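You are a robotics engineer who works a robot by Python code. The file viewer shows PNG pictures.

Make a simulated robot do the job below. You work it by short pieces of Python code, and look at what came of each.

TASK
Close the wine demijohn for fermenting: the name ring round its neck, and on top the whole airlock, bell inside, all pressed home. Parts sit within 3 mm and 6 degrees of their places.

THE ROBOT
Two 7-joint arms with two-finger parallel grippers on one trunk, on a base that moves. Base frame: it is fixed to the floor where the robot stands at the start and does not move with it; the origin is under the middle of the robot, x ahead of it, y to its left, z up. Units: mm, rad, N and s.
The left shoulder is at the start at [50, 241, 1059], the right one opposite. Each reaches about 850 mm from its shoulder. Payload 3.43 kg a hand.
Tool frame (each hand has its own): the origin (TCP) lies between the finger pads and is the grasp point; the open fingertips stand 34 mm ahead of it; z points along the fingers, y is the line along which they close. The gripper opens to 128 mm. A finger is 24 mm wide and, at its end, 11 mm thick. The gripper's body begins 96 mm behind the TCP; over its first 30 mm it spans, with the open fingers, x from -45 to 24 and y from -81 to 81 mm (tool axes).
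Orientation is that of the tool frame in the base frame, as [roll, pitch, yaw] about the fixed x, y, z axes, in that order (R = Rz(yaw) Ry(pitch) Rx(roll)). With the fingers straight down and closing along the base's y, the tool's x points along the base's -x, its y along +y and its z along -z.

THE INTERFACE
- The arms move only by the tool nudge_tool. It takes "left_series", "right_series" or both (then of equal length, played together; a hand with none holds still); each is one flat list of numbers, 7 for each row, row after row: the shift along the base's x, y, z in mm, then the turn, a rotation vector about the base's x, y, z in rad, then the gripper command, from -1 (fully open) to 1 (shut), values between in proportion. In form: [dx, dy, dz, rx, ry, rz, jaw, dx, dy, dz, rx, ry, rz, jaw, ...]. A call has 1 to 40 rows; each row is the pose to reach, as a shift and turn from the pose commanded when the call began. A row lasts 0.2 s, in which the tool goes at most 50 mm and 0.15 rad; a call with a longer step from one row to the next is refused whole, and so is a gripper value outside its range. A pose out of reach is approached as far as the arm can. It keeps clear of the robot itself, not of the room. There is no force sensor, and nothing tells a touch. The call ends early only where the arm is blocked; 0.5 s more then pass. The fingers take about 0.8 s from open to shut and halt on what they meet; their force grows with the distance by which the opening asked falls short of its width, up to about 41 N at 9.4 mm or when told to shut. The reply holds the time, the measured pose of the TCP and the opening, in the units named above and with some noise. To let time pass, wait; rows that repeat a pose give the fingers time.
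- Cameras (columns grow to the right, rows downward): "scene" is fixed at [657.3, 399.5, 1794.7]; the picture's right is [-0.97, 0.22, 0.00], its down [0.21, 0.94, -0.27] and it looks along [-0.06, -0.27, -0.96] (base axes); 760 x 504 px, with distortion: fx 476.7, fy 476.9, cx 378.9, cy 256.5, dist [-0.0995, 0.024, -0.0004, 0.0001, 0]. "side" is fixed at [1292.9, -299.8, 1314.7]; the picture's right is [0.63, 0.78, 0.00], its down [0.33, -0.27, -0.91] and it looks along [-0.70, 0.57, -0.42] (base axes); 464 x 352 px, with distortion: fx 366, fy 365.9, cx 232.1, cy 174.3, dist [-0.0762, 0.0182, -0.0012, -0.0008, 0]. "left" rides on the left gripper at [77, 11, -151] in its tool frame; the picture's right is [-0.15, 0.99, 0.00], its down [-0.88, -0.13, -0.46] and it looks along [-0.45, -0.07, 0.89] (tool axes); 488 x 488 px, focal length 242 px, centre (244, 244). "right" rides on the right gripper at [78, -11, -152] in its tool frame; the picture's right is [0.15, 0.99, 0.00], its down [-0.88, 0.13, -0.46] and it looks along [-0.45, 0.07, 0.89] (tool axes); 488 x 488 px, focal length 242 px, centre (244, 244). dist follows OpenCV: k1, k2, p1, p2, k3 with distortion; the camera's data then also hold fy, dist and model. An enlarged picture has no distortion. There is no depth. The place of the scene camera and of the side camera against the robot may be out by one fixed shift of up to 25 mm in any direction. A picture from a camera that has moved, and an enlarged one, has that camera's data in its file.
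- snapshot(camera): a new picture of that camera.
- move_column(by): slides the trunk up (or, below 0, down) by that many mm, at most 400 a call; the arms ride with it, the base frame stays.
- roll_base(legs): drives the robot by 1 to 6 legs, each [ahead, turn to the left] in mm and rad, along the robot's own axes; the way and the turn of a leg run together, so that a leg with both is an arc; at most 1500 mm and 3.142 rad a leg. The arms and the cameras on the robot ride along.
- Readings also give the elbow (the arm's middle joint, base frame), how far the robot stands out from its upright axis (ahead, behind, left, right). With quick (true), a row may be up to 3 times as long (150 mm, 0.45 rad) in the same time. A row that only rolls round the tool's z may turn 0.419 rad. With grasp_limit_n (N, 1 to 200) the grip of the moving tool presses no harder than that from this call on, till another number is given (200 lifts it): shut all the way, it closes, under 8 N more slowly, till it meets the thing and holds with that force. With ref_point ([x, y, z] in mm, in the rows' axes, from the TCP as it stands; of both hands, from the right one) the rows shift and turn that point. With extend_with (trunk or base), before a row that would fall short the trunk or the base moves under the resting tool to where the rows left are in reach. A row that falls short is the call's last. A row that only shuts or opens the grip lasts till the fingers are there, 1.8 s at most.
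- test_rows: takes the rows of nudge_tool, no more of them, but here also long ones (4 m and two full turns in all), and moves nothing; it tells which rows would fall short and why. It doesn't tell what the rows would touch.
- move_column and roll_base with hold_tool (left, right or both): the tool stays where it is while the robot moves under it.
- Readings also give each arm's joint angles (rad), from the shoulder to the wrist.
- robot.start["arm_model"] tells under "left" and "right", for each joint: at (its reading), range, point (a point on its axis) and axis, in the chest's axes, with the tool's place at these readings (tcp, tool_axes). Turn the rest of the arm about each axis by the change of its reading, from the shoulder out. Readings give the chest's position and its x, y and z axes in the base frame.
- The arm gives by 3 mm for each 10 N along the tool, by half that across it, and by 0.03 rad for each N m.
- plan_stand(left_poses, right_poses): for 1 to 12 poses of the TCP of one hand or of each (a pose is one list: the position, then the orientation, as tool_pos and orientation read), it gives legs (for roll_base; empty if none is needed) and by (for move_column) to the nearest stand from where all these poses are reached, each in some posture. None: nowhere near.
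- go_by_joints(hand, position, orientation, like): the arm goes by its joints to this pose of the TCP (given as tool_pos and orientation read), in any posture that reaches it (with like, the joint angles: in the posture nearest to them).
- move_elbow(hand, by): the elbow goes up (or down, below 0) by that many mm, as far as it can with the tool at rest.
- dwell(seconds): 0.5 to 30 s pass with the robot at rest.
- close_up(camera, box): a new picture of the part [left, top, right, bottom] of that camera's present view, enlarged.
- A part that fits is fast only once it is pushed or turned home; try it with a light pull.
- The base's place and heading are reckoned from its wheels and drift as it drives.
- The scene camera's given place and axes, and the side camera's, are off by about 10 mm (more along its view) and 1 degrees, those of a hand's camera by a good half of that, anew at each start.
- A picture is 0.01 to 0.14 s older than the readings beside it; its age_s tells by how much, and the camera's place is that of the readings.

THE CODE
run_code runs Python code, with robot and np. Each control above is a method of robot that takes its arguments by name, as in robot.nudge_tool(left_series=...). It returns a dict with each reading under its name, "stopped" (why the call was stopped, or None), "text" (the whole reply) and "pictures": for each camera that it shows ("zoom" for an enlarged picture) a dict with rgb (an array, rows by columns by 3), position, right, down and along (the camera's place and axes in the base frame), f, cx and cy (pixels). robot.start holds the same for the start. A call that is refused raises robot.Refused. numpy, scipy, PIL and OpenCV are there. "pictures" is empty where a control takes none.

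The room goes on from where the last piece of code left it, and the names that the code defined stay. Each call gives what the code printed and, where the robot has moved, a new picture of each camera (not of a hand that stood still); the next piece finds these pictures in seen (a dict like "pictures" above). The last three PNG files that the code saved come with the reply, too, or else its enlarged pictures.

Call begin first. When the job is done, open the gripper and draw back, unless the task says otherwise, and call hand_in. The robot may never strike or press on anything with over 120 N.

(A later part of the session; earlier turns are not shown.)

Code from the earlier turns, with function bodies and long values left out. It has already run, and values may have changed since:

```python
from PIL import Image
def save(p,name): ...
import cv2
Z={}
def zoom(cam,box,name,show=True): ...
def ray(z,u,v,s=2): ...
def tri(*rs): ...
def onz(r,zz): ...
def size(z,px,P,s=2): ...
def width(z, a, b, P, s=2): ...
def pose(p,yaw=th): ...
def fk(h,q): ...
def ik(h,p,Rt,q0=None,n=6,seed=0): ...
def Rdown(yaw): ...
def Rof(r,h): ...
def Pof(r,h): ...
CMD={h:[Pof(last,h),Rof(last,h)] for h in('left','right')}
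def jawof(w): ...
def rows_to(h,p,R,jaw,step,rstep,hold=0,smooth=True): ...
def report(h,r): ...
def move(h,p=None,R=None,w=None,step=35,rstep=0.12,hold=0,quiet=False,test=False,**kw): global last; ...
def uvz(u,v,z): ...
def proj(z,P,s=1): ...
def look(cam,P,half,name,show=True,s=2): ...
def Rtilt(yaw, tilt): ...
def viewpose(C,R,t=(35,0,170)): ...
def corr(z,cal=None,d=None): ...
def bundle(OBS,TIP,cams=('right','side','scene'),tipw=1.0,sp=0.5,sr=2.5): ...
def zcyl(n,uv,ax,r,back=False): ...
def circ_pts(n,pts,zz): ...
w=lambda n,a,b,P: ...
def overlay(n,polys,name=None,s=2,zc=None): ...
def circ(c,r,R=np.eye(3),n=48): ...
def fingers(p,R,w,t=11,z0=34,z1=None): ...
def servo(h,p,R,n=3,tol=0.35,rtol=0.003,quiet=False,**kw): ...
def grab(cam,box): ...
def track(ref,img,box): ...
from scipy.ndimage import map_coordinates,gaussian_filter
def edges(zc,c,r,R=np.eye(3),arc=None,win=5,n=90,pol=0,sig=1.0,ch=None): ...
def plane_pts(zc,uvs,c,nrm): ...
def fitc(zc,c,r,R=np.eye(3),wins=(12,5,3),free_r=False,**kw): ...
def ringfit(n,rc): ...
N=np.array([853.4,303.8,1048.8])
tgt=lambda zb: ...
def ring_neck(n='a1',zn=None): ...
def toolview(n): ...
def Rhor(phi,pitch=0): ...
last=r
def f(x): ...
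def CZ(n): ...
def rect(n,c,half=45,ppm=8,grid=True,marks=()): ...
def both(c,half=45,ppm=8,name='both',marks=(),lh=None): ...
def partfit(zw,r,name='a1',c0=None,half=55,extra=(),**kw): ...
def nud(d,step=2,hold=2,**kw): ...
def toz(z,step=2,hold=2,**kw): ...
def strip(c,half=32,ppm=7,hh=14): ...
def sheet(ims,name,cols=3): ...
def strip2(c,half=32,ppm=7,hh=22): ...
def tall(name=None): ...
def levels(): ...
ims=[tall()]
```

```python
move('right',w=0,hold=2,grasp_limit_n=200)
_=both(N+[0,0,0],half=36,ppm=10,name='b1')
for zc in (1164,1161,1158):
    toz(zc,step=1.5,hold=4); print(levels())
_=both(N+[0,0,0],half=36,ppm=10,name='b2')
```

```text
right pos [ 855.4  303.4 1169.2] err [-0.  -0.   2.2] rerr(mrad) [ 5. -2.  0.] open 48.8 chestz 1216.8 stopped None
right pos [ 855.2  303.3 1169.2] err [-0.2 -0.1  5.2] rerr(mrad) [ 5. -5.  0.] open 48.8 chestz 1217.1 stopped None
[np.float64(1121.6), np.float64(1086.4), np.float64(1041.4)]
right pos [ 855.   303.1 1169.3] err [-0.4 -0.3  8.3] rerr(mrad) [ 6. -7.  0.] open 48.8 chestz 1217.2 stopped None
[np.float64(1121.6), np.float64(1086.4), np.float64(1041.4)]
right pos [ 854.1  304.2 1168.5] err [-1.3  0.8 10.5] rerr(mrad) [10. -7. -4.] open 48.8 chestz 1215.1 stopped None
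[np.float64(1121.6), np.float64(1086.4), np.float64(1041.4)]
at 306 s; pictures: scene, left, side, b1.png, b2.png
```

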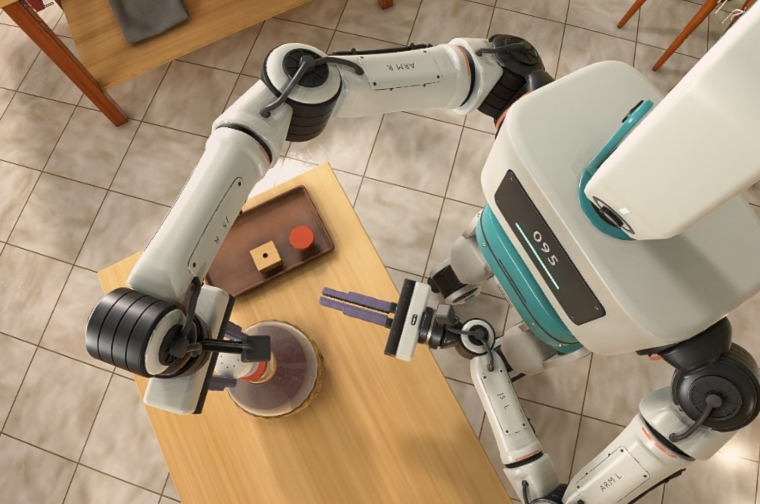

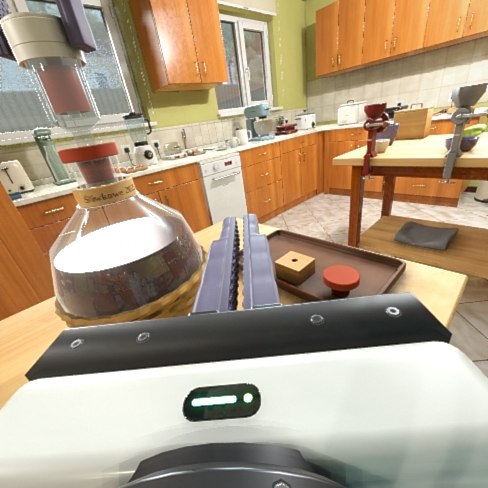

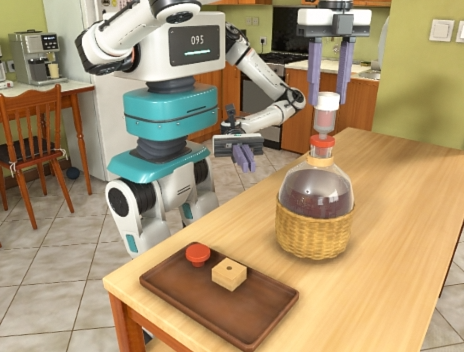

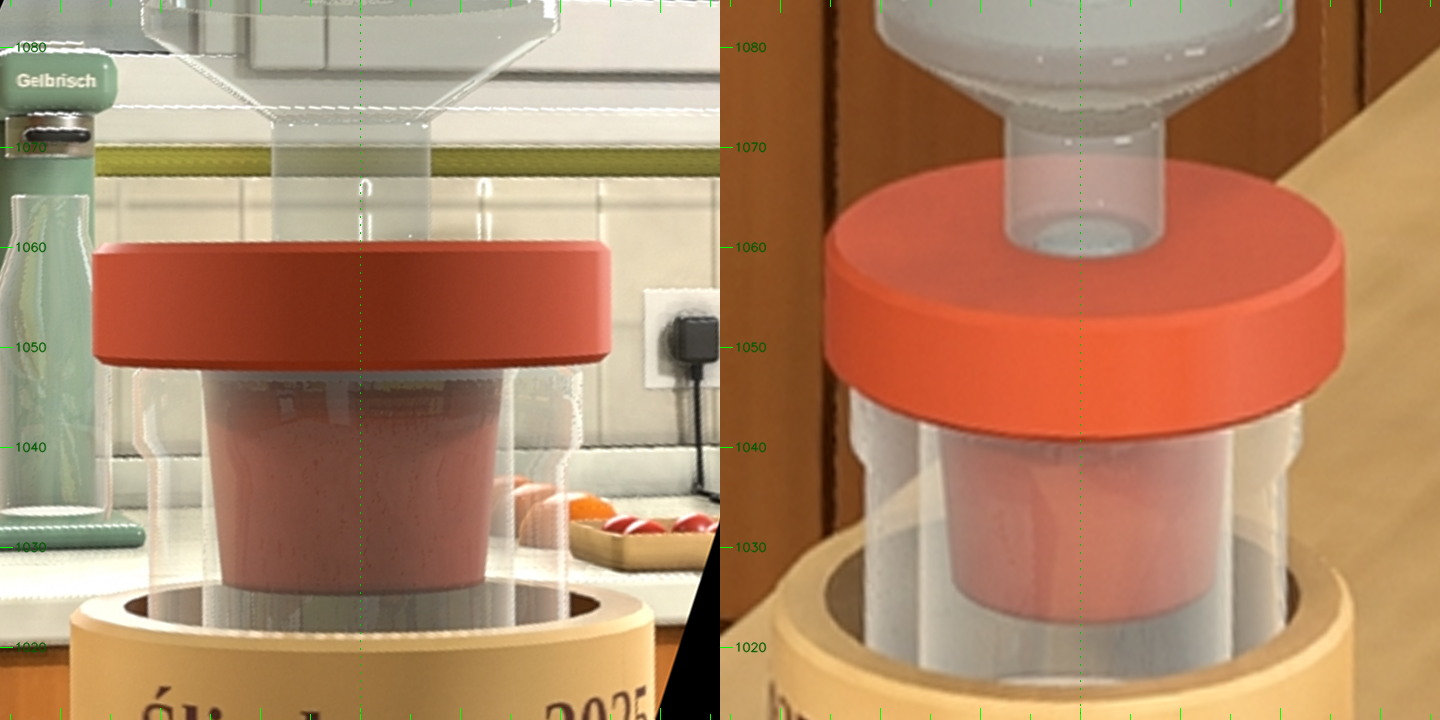

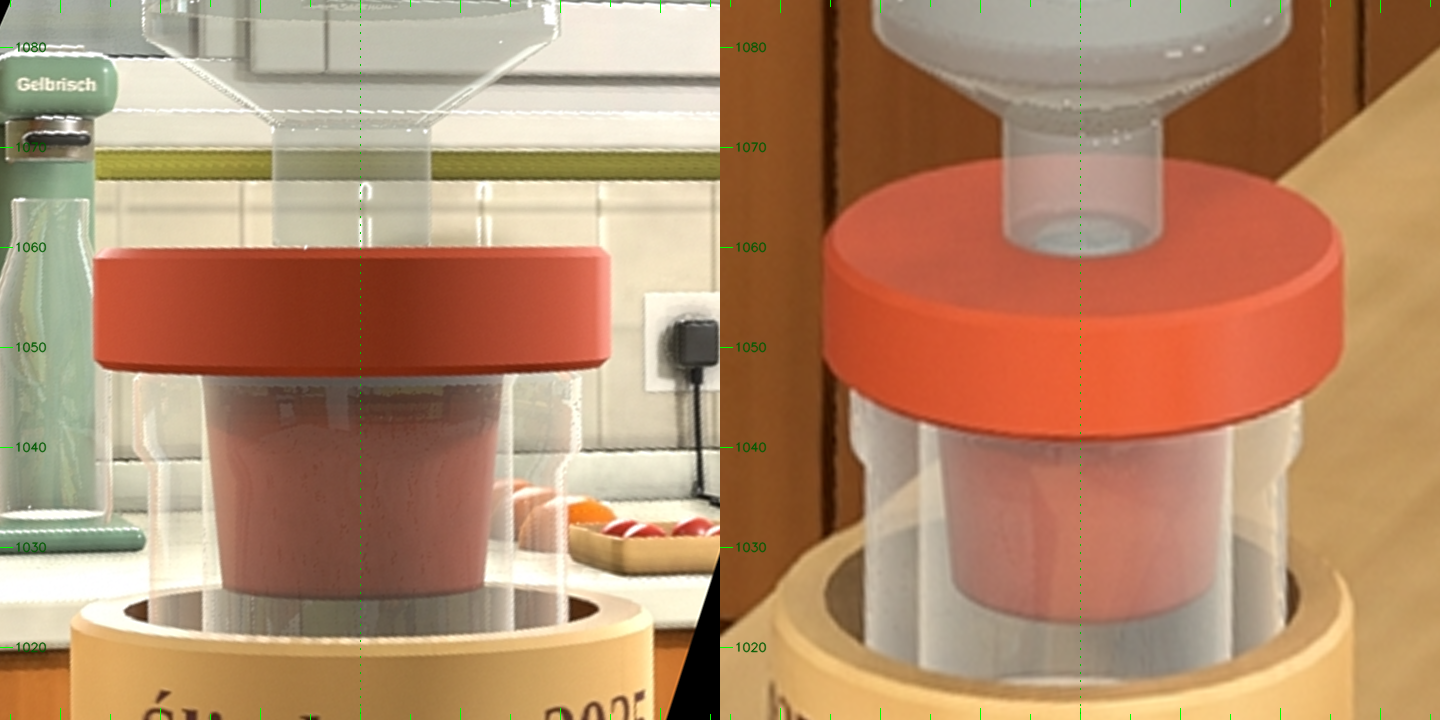

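```python
def lat():
    """side picture: centre of bung flange and of neck (mm), and lid's right edge"""
    c=N+[0,0,0]; look('side',c,30,'S',show=False); _,a,_=rect('S',c,36,10,grid=False); a=a.astype(float); xs=(np.arange(720)+.5)/10-36; o=[]
    for z0,z1,r in((1052,1058,26),(1028,1034,21)):
        pr=gaussian_filter(a[int((c[2]+36-z1)*10):int((c[2]+36-z0)*10)].mean(0),(2,0)); g=np.linalg.norm(np.gradient(pr,axis=0),axis=1)
        e=[xs[m][np.argmax(g[m])] for m in(np.abs(xs+r)<2,np.abs(xs-r)<2)]; o.append(round(float(np.mean(e)),2))
    return o
print(lat())
toz(1168.5,step=1.5,hold=3); print(levels(),lat())
nud([-0.6,-0.6,0],hold=3); print(levels(),lat())
for zc in (1170,1171,1172):
    toz(zc,step=1,hold=3); L=levels(); print(L,lat())
    if L[0]>1122.2: break
```

```text
[0.35, -0.45]
right pos [ 855.4  302.7 1169.8] err [-0.  -0.7  1.3] rerr(mrad) [ 1. -1. -2.] open 48.8 chestz 1217.4 stopped None
[np.float64(1121.6), np.float64(1086.4), np.float64(1041.4)] [0.35, -0.45]
right pos [ 853.5  302.  1169.1] err [-1.3 -0.8  0.6] rerr(mrad) [ 9. -6.  0.] open 48.8 chestz 1217.4 stopped None
[np.float64(1121.6), np.float64(1086.4), np.float64(1041.4)] [0.25, -0.45]
right pos [ 853.9  303.1 1170.4] err [-0.9  0.3  0.4] rerr(mrad) [ 1. -1.  1.] open 48.8 chestz 1217.4 stopped None
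[np.float64(1122.1), np.float64(1087.0), np.float64(1041.8)] [-0.55, -0.45]
right pos [ 853.9  302.9 1170. ] err [-0.9  0.1 -1. ] rerr(mrad) [ 3. -2.  1.] open 48.8 chestz 1217.4 stopped None
[np.float64(1123.1), np.float64(1088.0), np.float64(1042.2)] [-0.35, -0.45]
at 311 s; pictures: scene, left, side, 551_zoom.png, 554_zoom.png, 556_zoom.png
```

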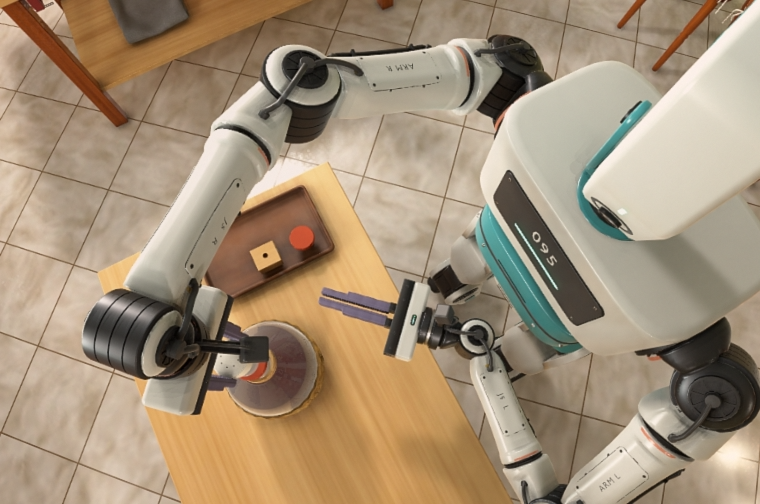

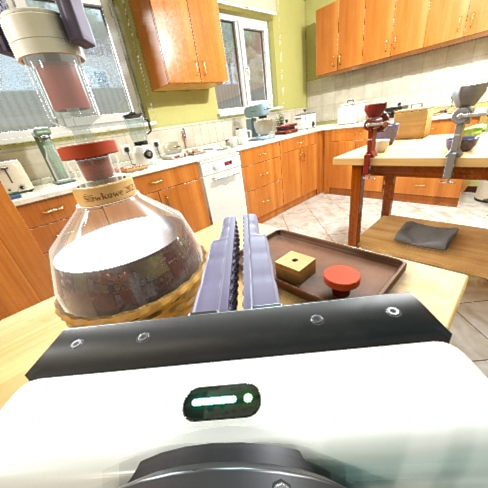

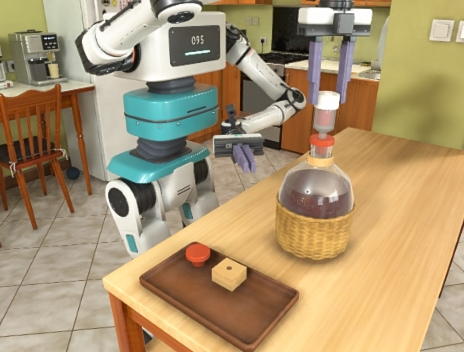

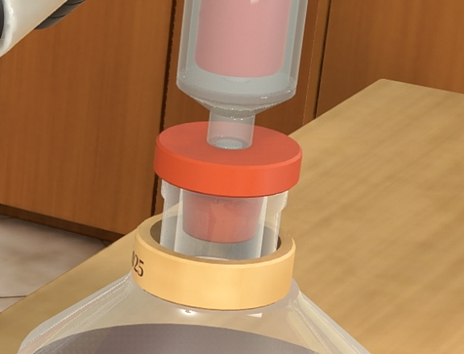

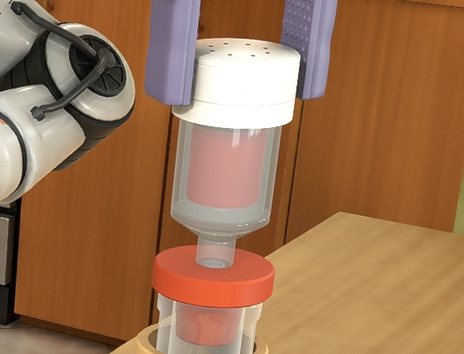

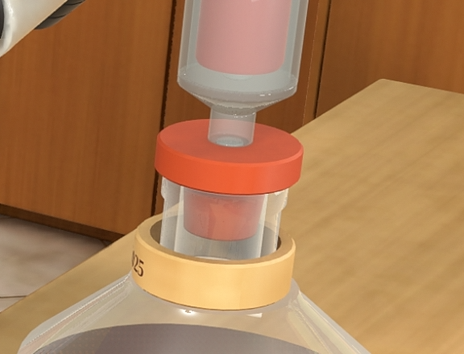

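```python
for zc in (1169,1166,1163,1160,1158):
    toz(zc,step=1.2,hold=3); print(levels(),lat())
for zc in (1168.5,1170,1171,1171.7):
    toz(zc,step=1.2,hold=3); L=levels(); print(L,lat())
    if L[0]>1122.2: break
_=both(N+[0,0,0],half=36,ppm=10,name='b2')
```

```text
right pos [ 854.3  302.3 1167.8] err [-0.5 -0.5 -1.2] rerr(mrad) [ 7. -3. -1.] open 48.8 chestz 1217.4 stopped None
[np.float64(1121.4), np.float64(1086.2), np.float64(1041.1)] [-0.65, -0.45]
right pos [ 854.2  302.4 1167.7] err [-0.6 -0.4  1.7] rerr(mrad) [ 6. -5. -1.] open 48.8 chestz 1217.4 stopped None
[np.float64(1121.4), np.float64(1086.2), np.float64(1041.1)] [-0.65, -0.45]
right pos [ 853.9  302.3 1167.7] err [-0.9 -0.5  4.7] rerr(mrad) [ 4. -7. -2.] open 48.8 chestz 1216.2 stopped None
[np.float64(1121.6), np.float64(1086.4), np.float64(1041.2)] [-0.65, -0.45]
right pos [ 853.9  302.4 1167.7] err [-0.9 -0.4  7.7] rerr(mrad) [ 2. -4. -2.] open 48.8 chestz 1216.3 stopped None
[np.float64(1121.6), np.float64(1086.4), np.float64(1041.2)] [-0.75, -0.45]
right pos [ 853.9  302.4 1167.7] err [-0.9 -0.4  9.7] rerr(mrad) [ 5. -7. -3.] open 48.8 chestz 1216.9 stopped None
[np.float64(1121.6), np.float64(1086.4), np.float64(1041.2)] [-0.75, -0.45]
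right pos [ 854.4  302.7 1167.7] err [-0.4 -0.1 -0.8] rerr(mrad) [ 1. -2. -1.] open 48.8 chestz 1216.5 stopped None
[np.float64(1121.6), np.float64(1086.4), np.float64(1041.2)] [-0.75, -0.45]
right pos [ 854.5  302.8 1167.8] err [-0.3  0.  -2.2] rerr(mrad) [ 1.  1. -1.] open 48.8 chestz 1216.5 stopped None
[np.float64(1121.6), np.float64(1086.4), np.float64(1041.4)] [-0.75, -0.45]
right pos [ 853.7  302.7 1171.2] err [-1.1 -0.1  0.2] rerr(mrad) [ 1.  1. -1.] open 48.8 chestz 1216.5 stopped None
[np.float64(1123.0), np.float64(1087.8), np.float64(1042.8)] [-0.95, -0.45]
at 324 s; pictures: scene, side, b2.png
```

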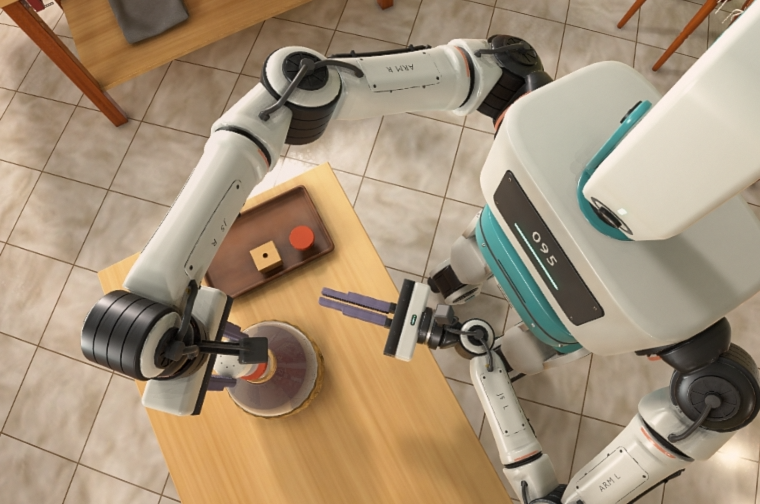

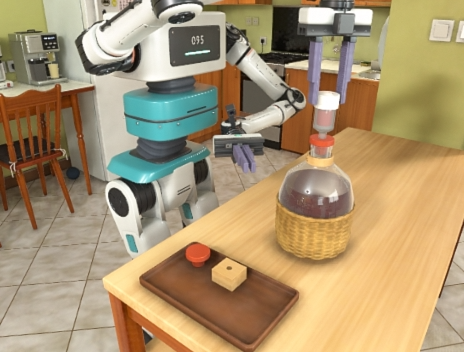

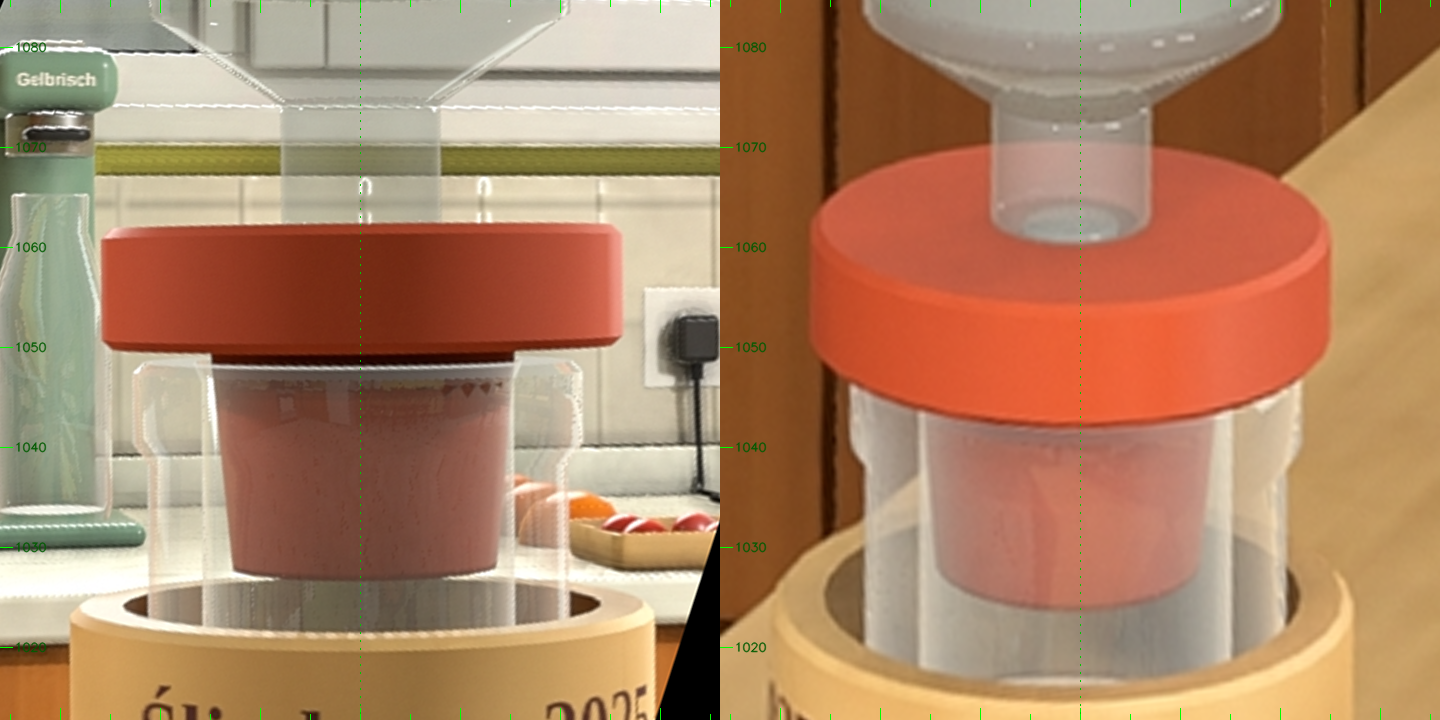

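```python
cT=N+[0,0,52]
def sideimg():
    z=grab('side',[296,84,356,170]); Z['S']=z; return z
toz(1168.5,step=1,hold=3,quiet=True)
ref=sideimg(); zc_=corr(ref)
def boxat(P,w,h):
    u,v=proj(zc_,P)[0].astype(int); return [u-w,v-h,u+w,v+h]
bB=boxat(N+[0,0,14],48,14); bL=boxat(N+[0,0,78],48,10); bN=boxat(N+[0,0,-30],55,12)
scl=np.dot(cT-zc_['position'],zc_['along'])/zc_['f']
def meas():
    z=sideimg(); return np.r_[track(ref,z,bB)[0]*scl*[1,-1],track(ref,z,bL)[0]*scl*[1,-1]]
def ramp(zs):
    for zc in zs:
        toz(zc,step=1,hold=2,quiet=True); m=meas(); print('  %.1f'%zc,m)
        if m[1]>1.3: break
print(ref['rgb'].shape,scl,meas())
print('touch only'); ramp(np.arange(1169,1172,0.3))
toz(1160,step=1.2,hold=6,quiet=True); print('pressed',meas())
toz(1168.5,step=1.2,hold=3,quiet=True); print(meas())
print('after press'); ramp(np.arange(1169,1172.3,0.3))
toz(1168.5,step=1,hold=2,quiet=True)
Image.fromarray(ref['rgb']).save('ref.png')
```

```text
(354, 464, 3) 0.5041100890980225 [-0.    0.   -0.01  0.01]
touch only
  1169.0 [-0.    0.01 -0.01  0.01]
  1169.3 [0.   0.02 0.05 0.03]
  1169.6 [0.   0.02 0.05 0.04]
  1169.9 [0.06 0.5  0.19 0.65]
  1170.2 [-0.02  0.15  0.16  0.24]
  1170.5 [-0.02  0.15  0.17  0.24]
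  1170.8 [0.18 0.74 0.28 0.96]
  1171.1 [-0.18  1.62 -0.23  1.89]
pressed [-0.25  0.11 -0.69  0.01]
[-0.22  0.13 -0.41  0.13]
after press
  1169.0 [-0.14  0.19  0.05  0.11]
  1169.3 [-0.13  0.17 -0.01  0.16]
  1169.6 [-0.13  0.16  0.02  0.13]
  1169.9 [-0.12  0.16  0.01  0.13]
  1170.2 [0.04 0.64 0.04 0.82]
  1170.5 [0.08 0.73 0.1  0.91]
  1170.8 [0.06 0.66 0.06 0.84]
  1171.1 [0.1  1.15 0.14 1.39]
  1171.4 [0.13 1.35 0.28 1.53]
at 347 s; pictures: scene, left, side, ref.png
```

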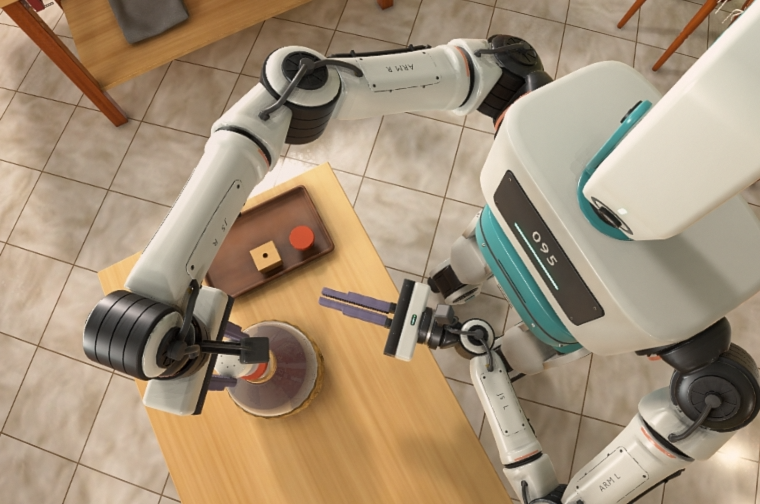

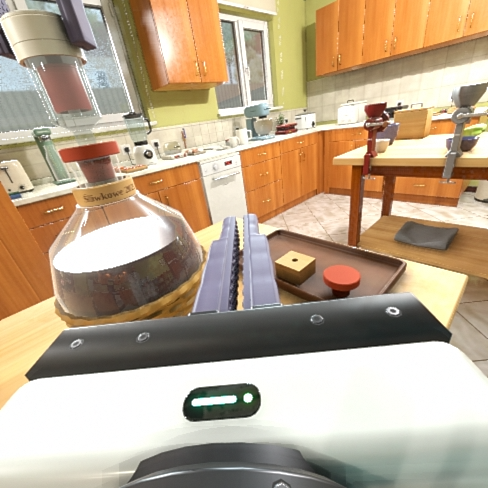

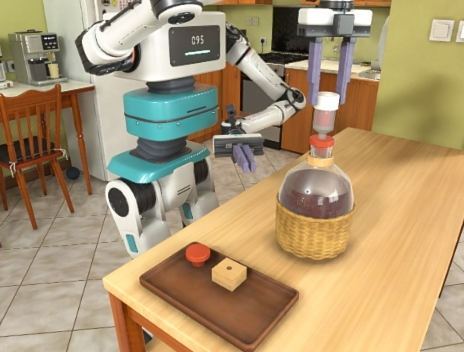

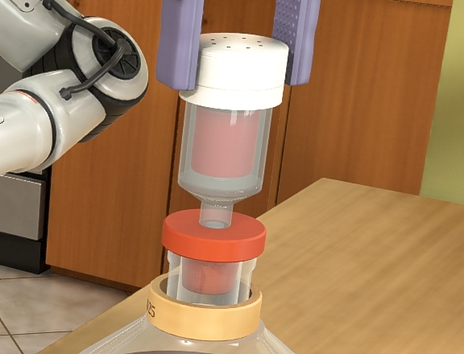

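```python
toz(1165,step=1.2,hold=2,quiet=True); toz(1169,step=1.2,hold=2,quiet=True)
move('right',w=76,hold=5)
print(meas())
move('right',np.array([855.3,302.6,1120]),step=8,hold=0)
toz(1080.5,step=6,hold=2)
_=both(N+[0,0,10],half=55,ppm=6.5,name='b2',lh=75); print(lat())
```

```text
right pos [ 854.4  302.9 1169.1] err [-0.4  0.1  0.1] rerr(mrad) [-1. -1.  0.] open 75.9 chestz 1216.1 stopped None
[-0.4  -0.09 -1.25 -0.02]
right pos [ 855.3  302.2 1119.6] err [ 0.  -0.4 -0.4] rerr(mrad) [-1. -1.  0.] open 75.9 chestz 1215.8 stopped None
right pos [ 853.9  301.1 1079.7] err [-1.4 -1.5 -0.8] rerr(mrad) [-1. -1.  0.] open 75.9 chestz 1215.8 stopped None
[0.15, -0.45]
at 357 s; pictures: scene, right, side, b2.png
```

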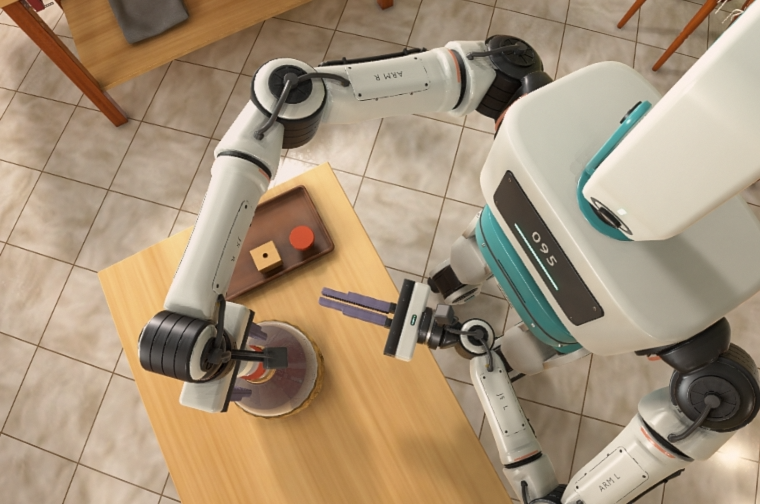

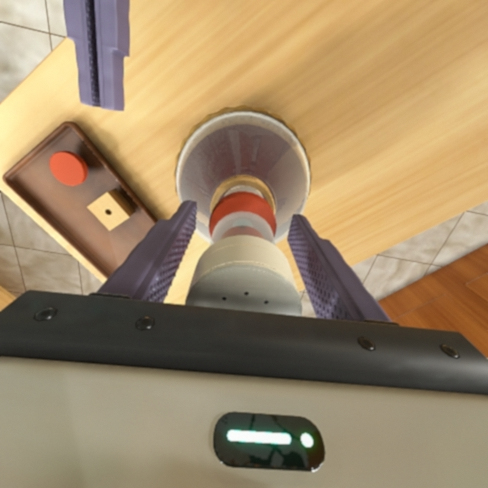

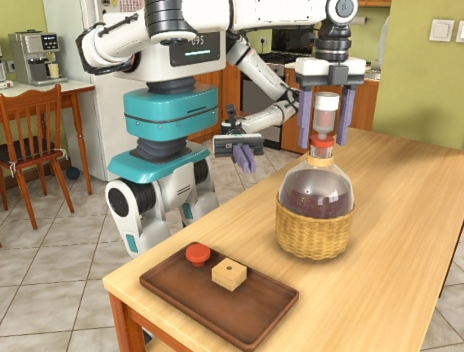

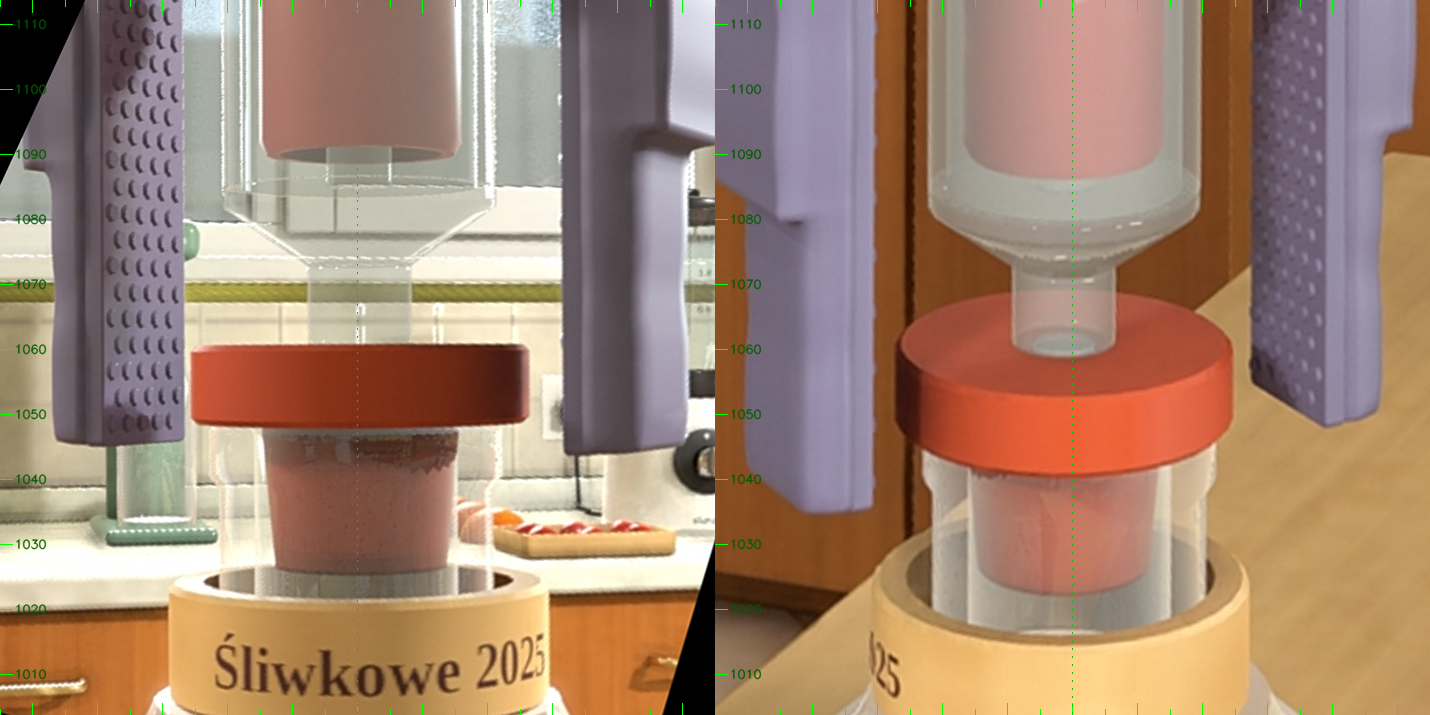

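```python
nud([0.4,-0.2,0])
move('right',w=56,hold=3,quiet=True)
move('right',w=0,hold=5,grasp_limit_n=10)
move('right',w=0,hold=3,grasp_limit_n=200)
_=both(N+[0,0,10],half=45,ppm=8,name='b2')
look('side',N+[0,0,85],30,'a2')
```

```text
right pos [ 853.9  301.1 1080. ] err [-1.8 -1.3 -0.5] rerr(mrad) [-1. -1.  0.] open 75.9 chestz 1215.8 stopped None
right pos [ 854.7  302.8 1079.8] err [-1.   0.4 -0.7] rerr(mrad) [-1. -1.  0.] open 49.8 chestz 1215.9 stopped None
right pos [ 854.7  302.8 1079.8] err [-1.   0.4 -0.7] rerr(mrad) [-1. -1.  0.] open 49.5 chestz 1215.9 stopped None
at 362 s; pictures: scene, right, left, side, b2.png, a2.png
```

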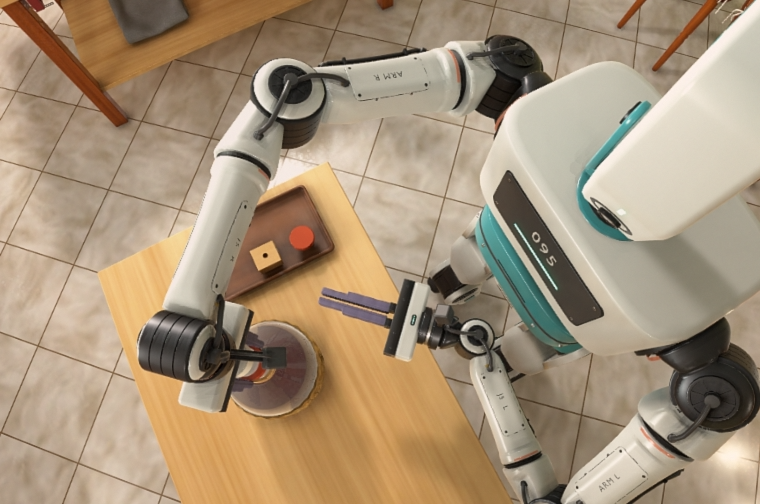

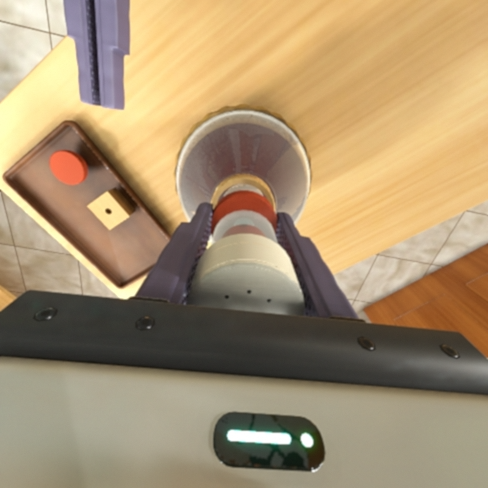

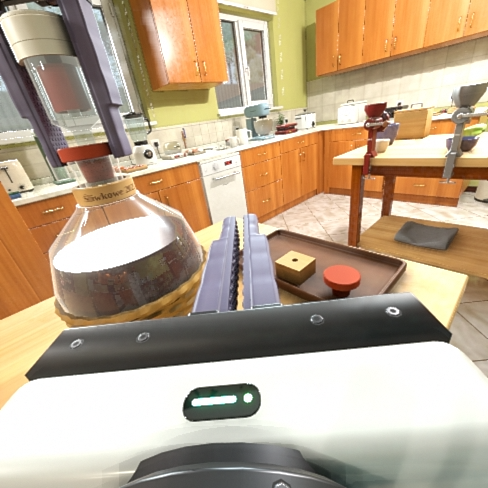

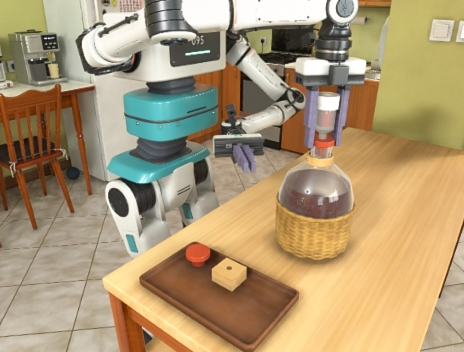

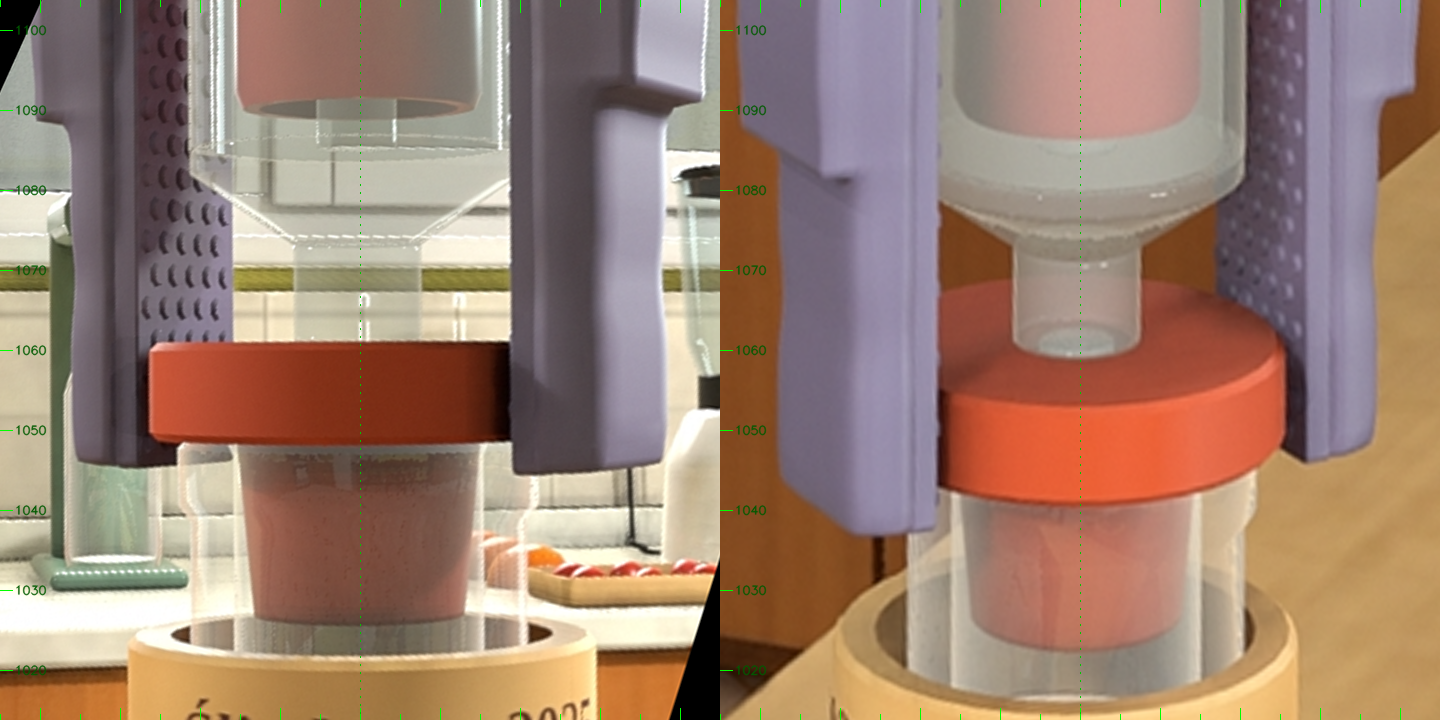

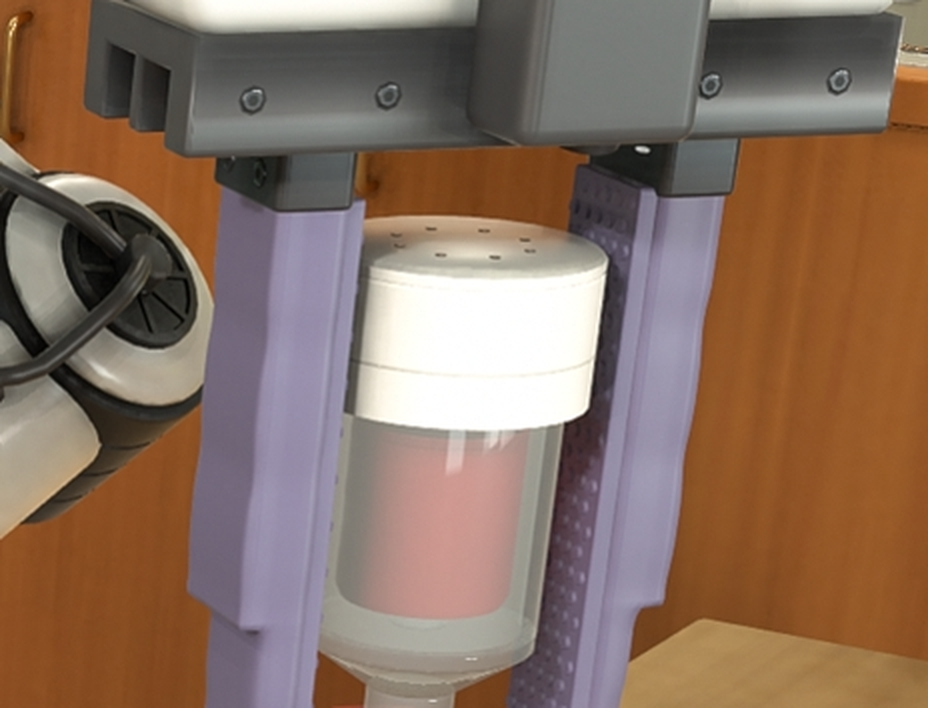

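```python
toz(1079.5,step=1,hold=3,quiet=True)
ref=sideimg(); bB=boxat(N+[0,0,17],28,12); bL=boxat(N+[0,0,78],26,12)
print('loose'); ramp(np.arange(1080,1083.1,0.5))
toz(1072.5,step=1.2,hold=6); print('pressed',meas())
toz(1080,step=1.2,hold=3,quiet=True); print(meas())
print('after press'); ramp(np.arange(1080.5,1083.1,0.5))
toz(1080,step=1,hold=2)
Image.fromarray(ref['rgb']).save('ref.png')
```

```text
loose
  1080.0 [ 0.    0.01 -0.01 -0.01]
  1080.5 [-0.    0.01  0.01 -0.  ]
  1081.0 [ 0.01  0.02  0.01 -0.  ]
  1081.5 [0.   0.01 0.03 0.  ]
  1082.0 [ 0.01  0.01  0.02 -0.  ]
  1082.5 [ 0.01  0.01  0.06 -0.  ]
  1083.0 [ 0.01  0.01 -0.01 -0.01]
right pos [ 854.7  302.8 1079.8] err [-1.   0.4  7.3] rerr(mrad) [-1. -2.  0.] open 49.5 chestz 1216.3 stopped None
pressed [-0.01  0.02 -0.09 -0.01]
[ 0.    0.02 -0.05 -0.01]
after press
  1080.5 [ 0.    0.01 -0.06 -0.01]
  1081.0 [ 0.01  0.01 -0.05 -0.01]
  1081.5 [ 0.    0.02 -0.02 -0.01]
  1082.0 [ 0.    0.01  0.01 -0.  ]
  1082.5 [ 0.    0.02  0.01 -0.  ]
  1083.0 [0.   0.01 0.05 0.  ]
right pos [ 854.7  302.8 1079.8] err [-1.   0.4 -0.2] rerr(mrad) [-1. -2.  2.] open 49.5 chestz 1216.2 stopped None
at 380 s; pictures: scene, left, side, ref.png
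```

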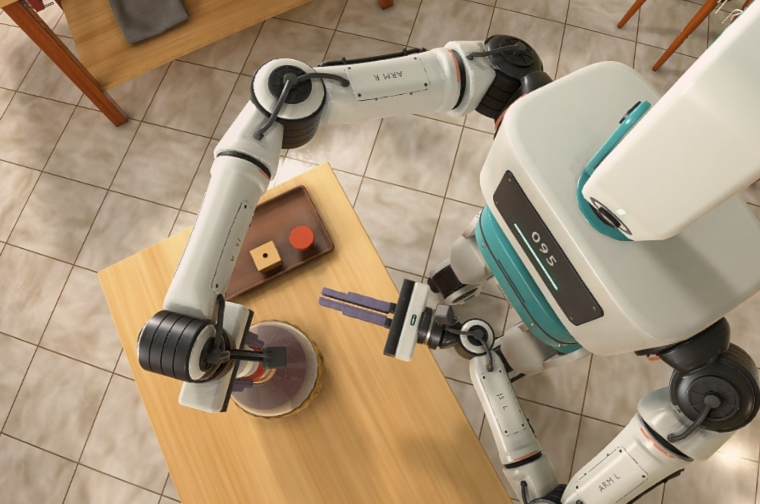

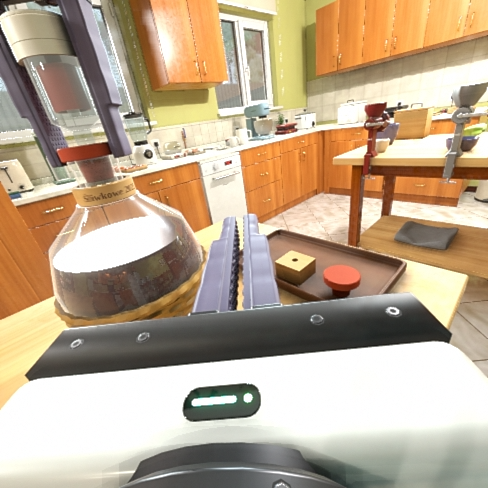

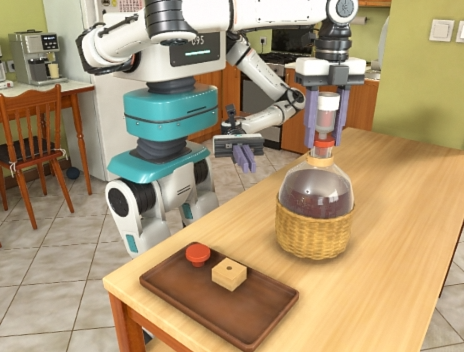

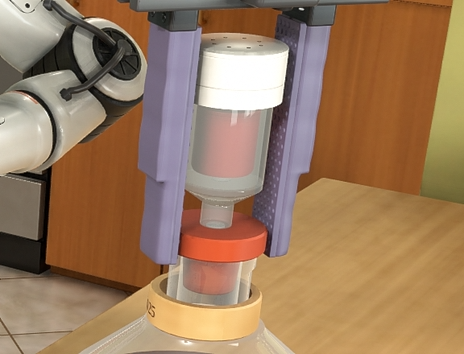

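```python
toz(1076,step=1.2,hold=3,quiet=True); toz(1080.6,step=1.2,hold=3,quiet=True)
move('right',w=76,hold=5); print(meas())
toz(1168.5,step=8,hold=2); print(meas())
def axes_(cam='side'):
    out={}
    for nm,z0,z1,r in(('neck',1029,1035,21),('bung',1052,1057,26),('collar',1072.5 if cam=='side' else 1063,1074 if cam=='side' else 1066,8),('cup',1090,1105,21),('lid',1130,1134,25)):
        c=np.r_[N[:2],(z0+z1)/2]; look(cam,c,30 if cam=='side' else 50,'Q',show=False); _,a,_=rect('Q',c,32,20,grid=False); a=a.astype(float); xs=(np.arange(1280)+.5)/20-32
        h=int((z1-z0)*10); pr=gaussian_filter(a[640-h:640+h].mean(0),(3,0)); g=np.linalg.norm(np.gradient(pr,axis=0),axis=1)
        e=[xs[m][np.argmax(g[m])] for m in(np.abs(xs+r+0.4)<1.4,np.abs(xs-r+0.4)<1.4)]; out[nm]=(round(float(np.mean(e)),2),round(float(e[1]-e[0]),1))
    return out
print(axes_('side')); print(axes_('left'))
_=both(N+[0,0,55],half=62,ppm=6,name='b2',lh=90)
```

```text
right pos [ 854.7  302.8 1079.8] err [-1.   0.4 -0.8] rerr(mrad) [-1. -1.  2.] open 76.7 chestz 1216.1 stopped None
[-0.   -0.01 -0.45  0.02]
right pos [ 855.8  303.4 1168.3] err [ 0.1  1.  -0.2] rerr(mrad) [-1. -1.  2.] open 76.7 chestz 1216.1 stopped None
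[-0.01  0.   -0.43  0.02]
{'neck': (-0.47, 42.1), 'bung': (-0.4, 52.0), 'collar': (-0.38, 16.2), 'cup': (-0.28, 42.1), 'lid': (-0.15, 49.6)}
{'neck': (-0.3, 42.4), 'bung': (-0.27, 52.0), 'collar': (-0.53, 15.6), 'cup': (-0.55, 42.0), 'lid': (-0.62, 49.9)}
at 390 s; pictures: scene, right, side, b2.png
```

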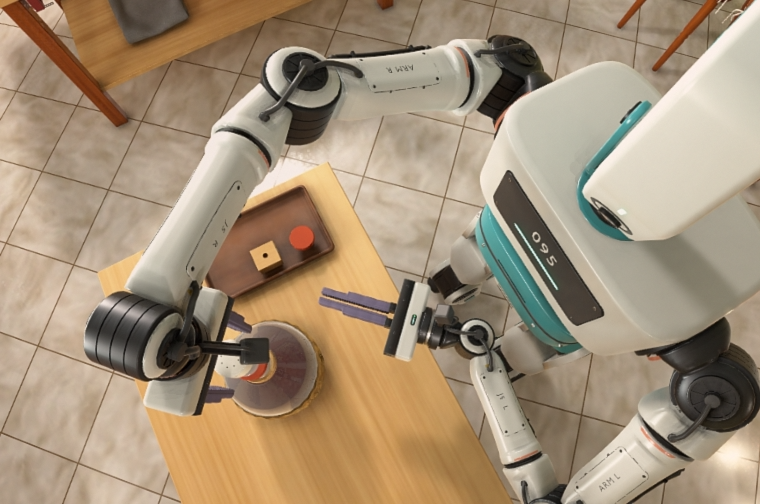

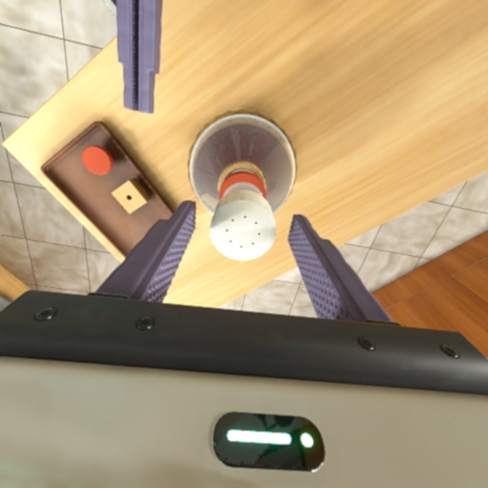

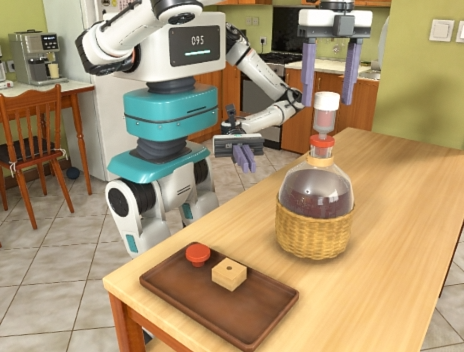

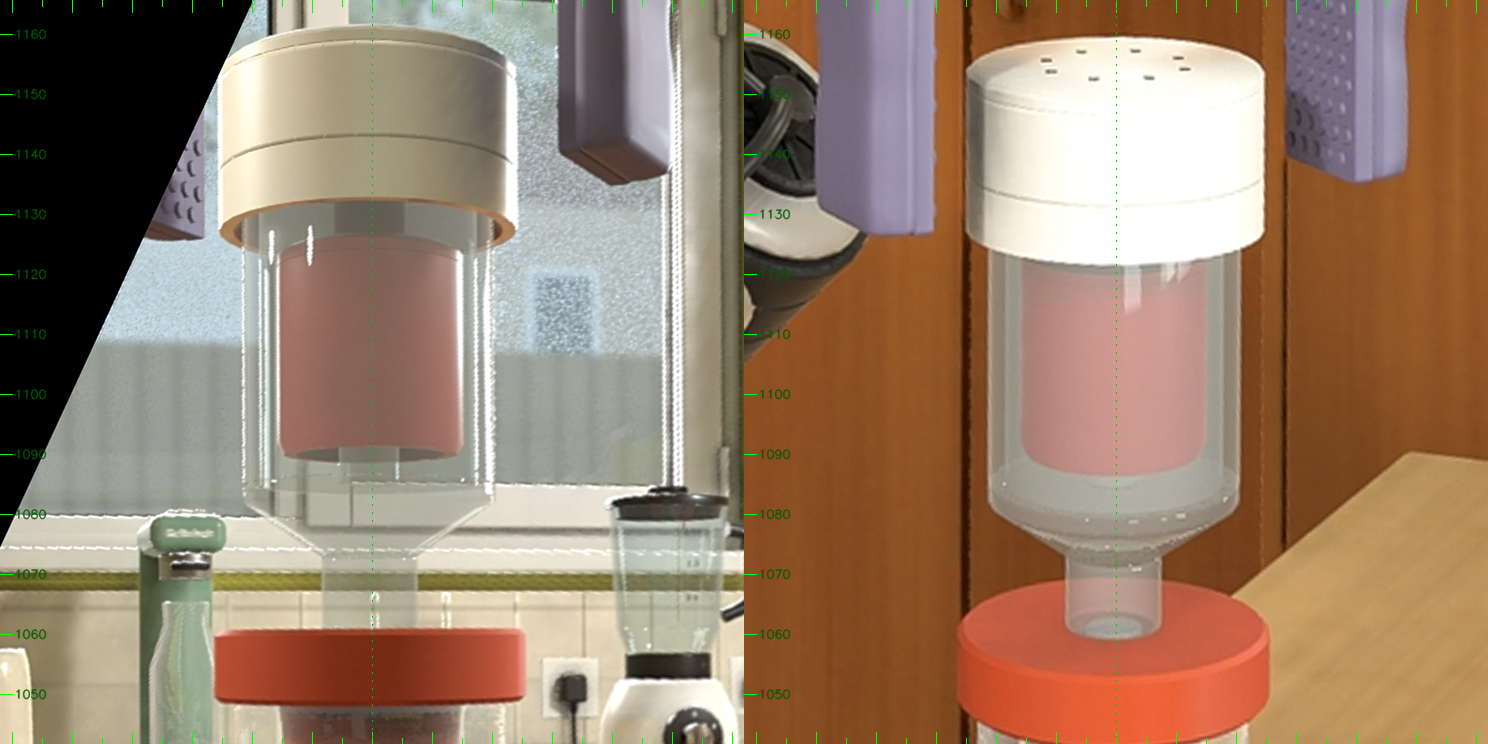

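```python
nud([0.05,0.15,0],quiet=True)
move('right',w=53,hold=3,quiet=True)
ref=sideimg(); bB=boxat(N+[0,0,14],48,14); bL=boxat(N+[0,0,76],22,8); bC=boxat(N+[0,0,33],44,12)
def meas():
    z=sideimg(); return np.concatenate([track(ref,z,b)[0]*scl*[1,-1] for b in(bB,bC,bL)])
move('right',w=0,hold=6,grasp_limit_n=8); print(meas())
move('right',w=0,hold=2,grasp_limit_n=20); print(meas())
for zc in np.arange(1169,1171.1,0.5):
    toz(zc,step=1,hold=2,quiet=True); m=meas(); print('%.1f'%zc,m)
    if m[5]>1.2: break
toz(1168.5,step=1,hold=2); print(meas())
Image.fromarray(ref['rgb']).save('ref.png')
```

```text
right pos [ 854.4  301.6 1169.5] err [-1.35 -0.95  1.  ] rerr(mrad) [-1. -1.  2.] open 49.4 chestz 1216.2 stopped None
[0.   0.   0.   0.01 0.25 0.  ]
right pos [ 854.3  301.6 1169.5] err [-1.45 -0.95  1.  ] rerr(mrad) [-1. -1.  2.] open 48.9 chestz 1216.1 stopped None
[ 0.    0.01 -0.01  0.01  0.22 -0.  ]
1169.0 [ 0.01  0.01  0.03 -0.01 -0.09 -0.02]
1169.5 [ 0.01  0.    0.03 -0.   -0.   -0.01]
1170.0 [ 0.01  0.01  0.03  0.   -0.01 -0.01]
1170.5 [-0.    0.01 -0.03  0.    1.1   2.48]
right pos [ 854.9  302.4 1168.4] err [-0.85 -0.15 -0.1 ] rerr(mrad) [-1. -1.  2.] open 49.1 chestz 1216.2 stopped None
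[ 0.    0.   -0.03 -0.   -0.87 -0.01]
at 399 s; pictures: scene, right, side, ref.png
```

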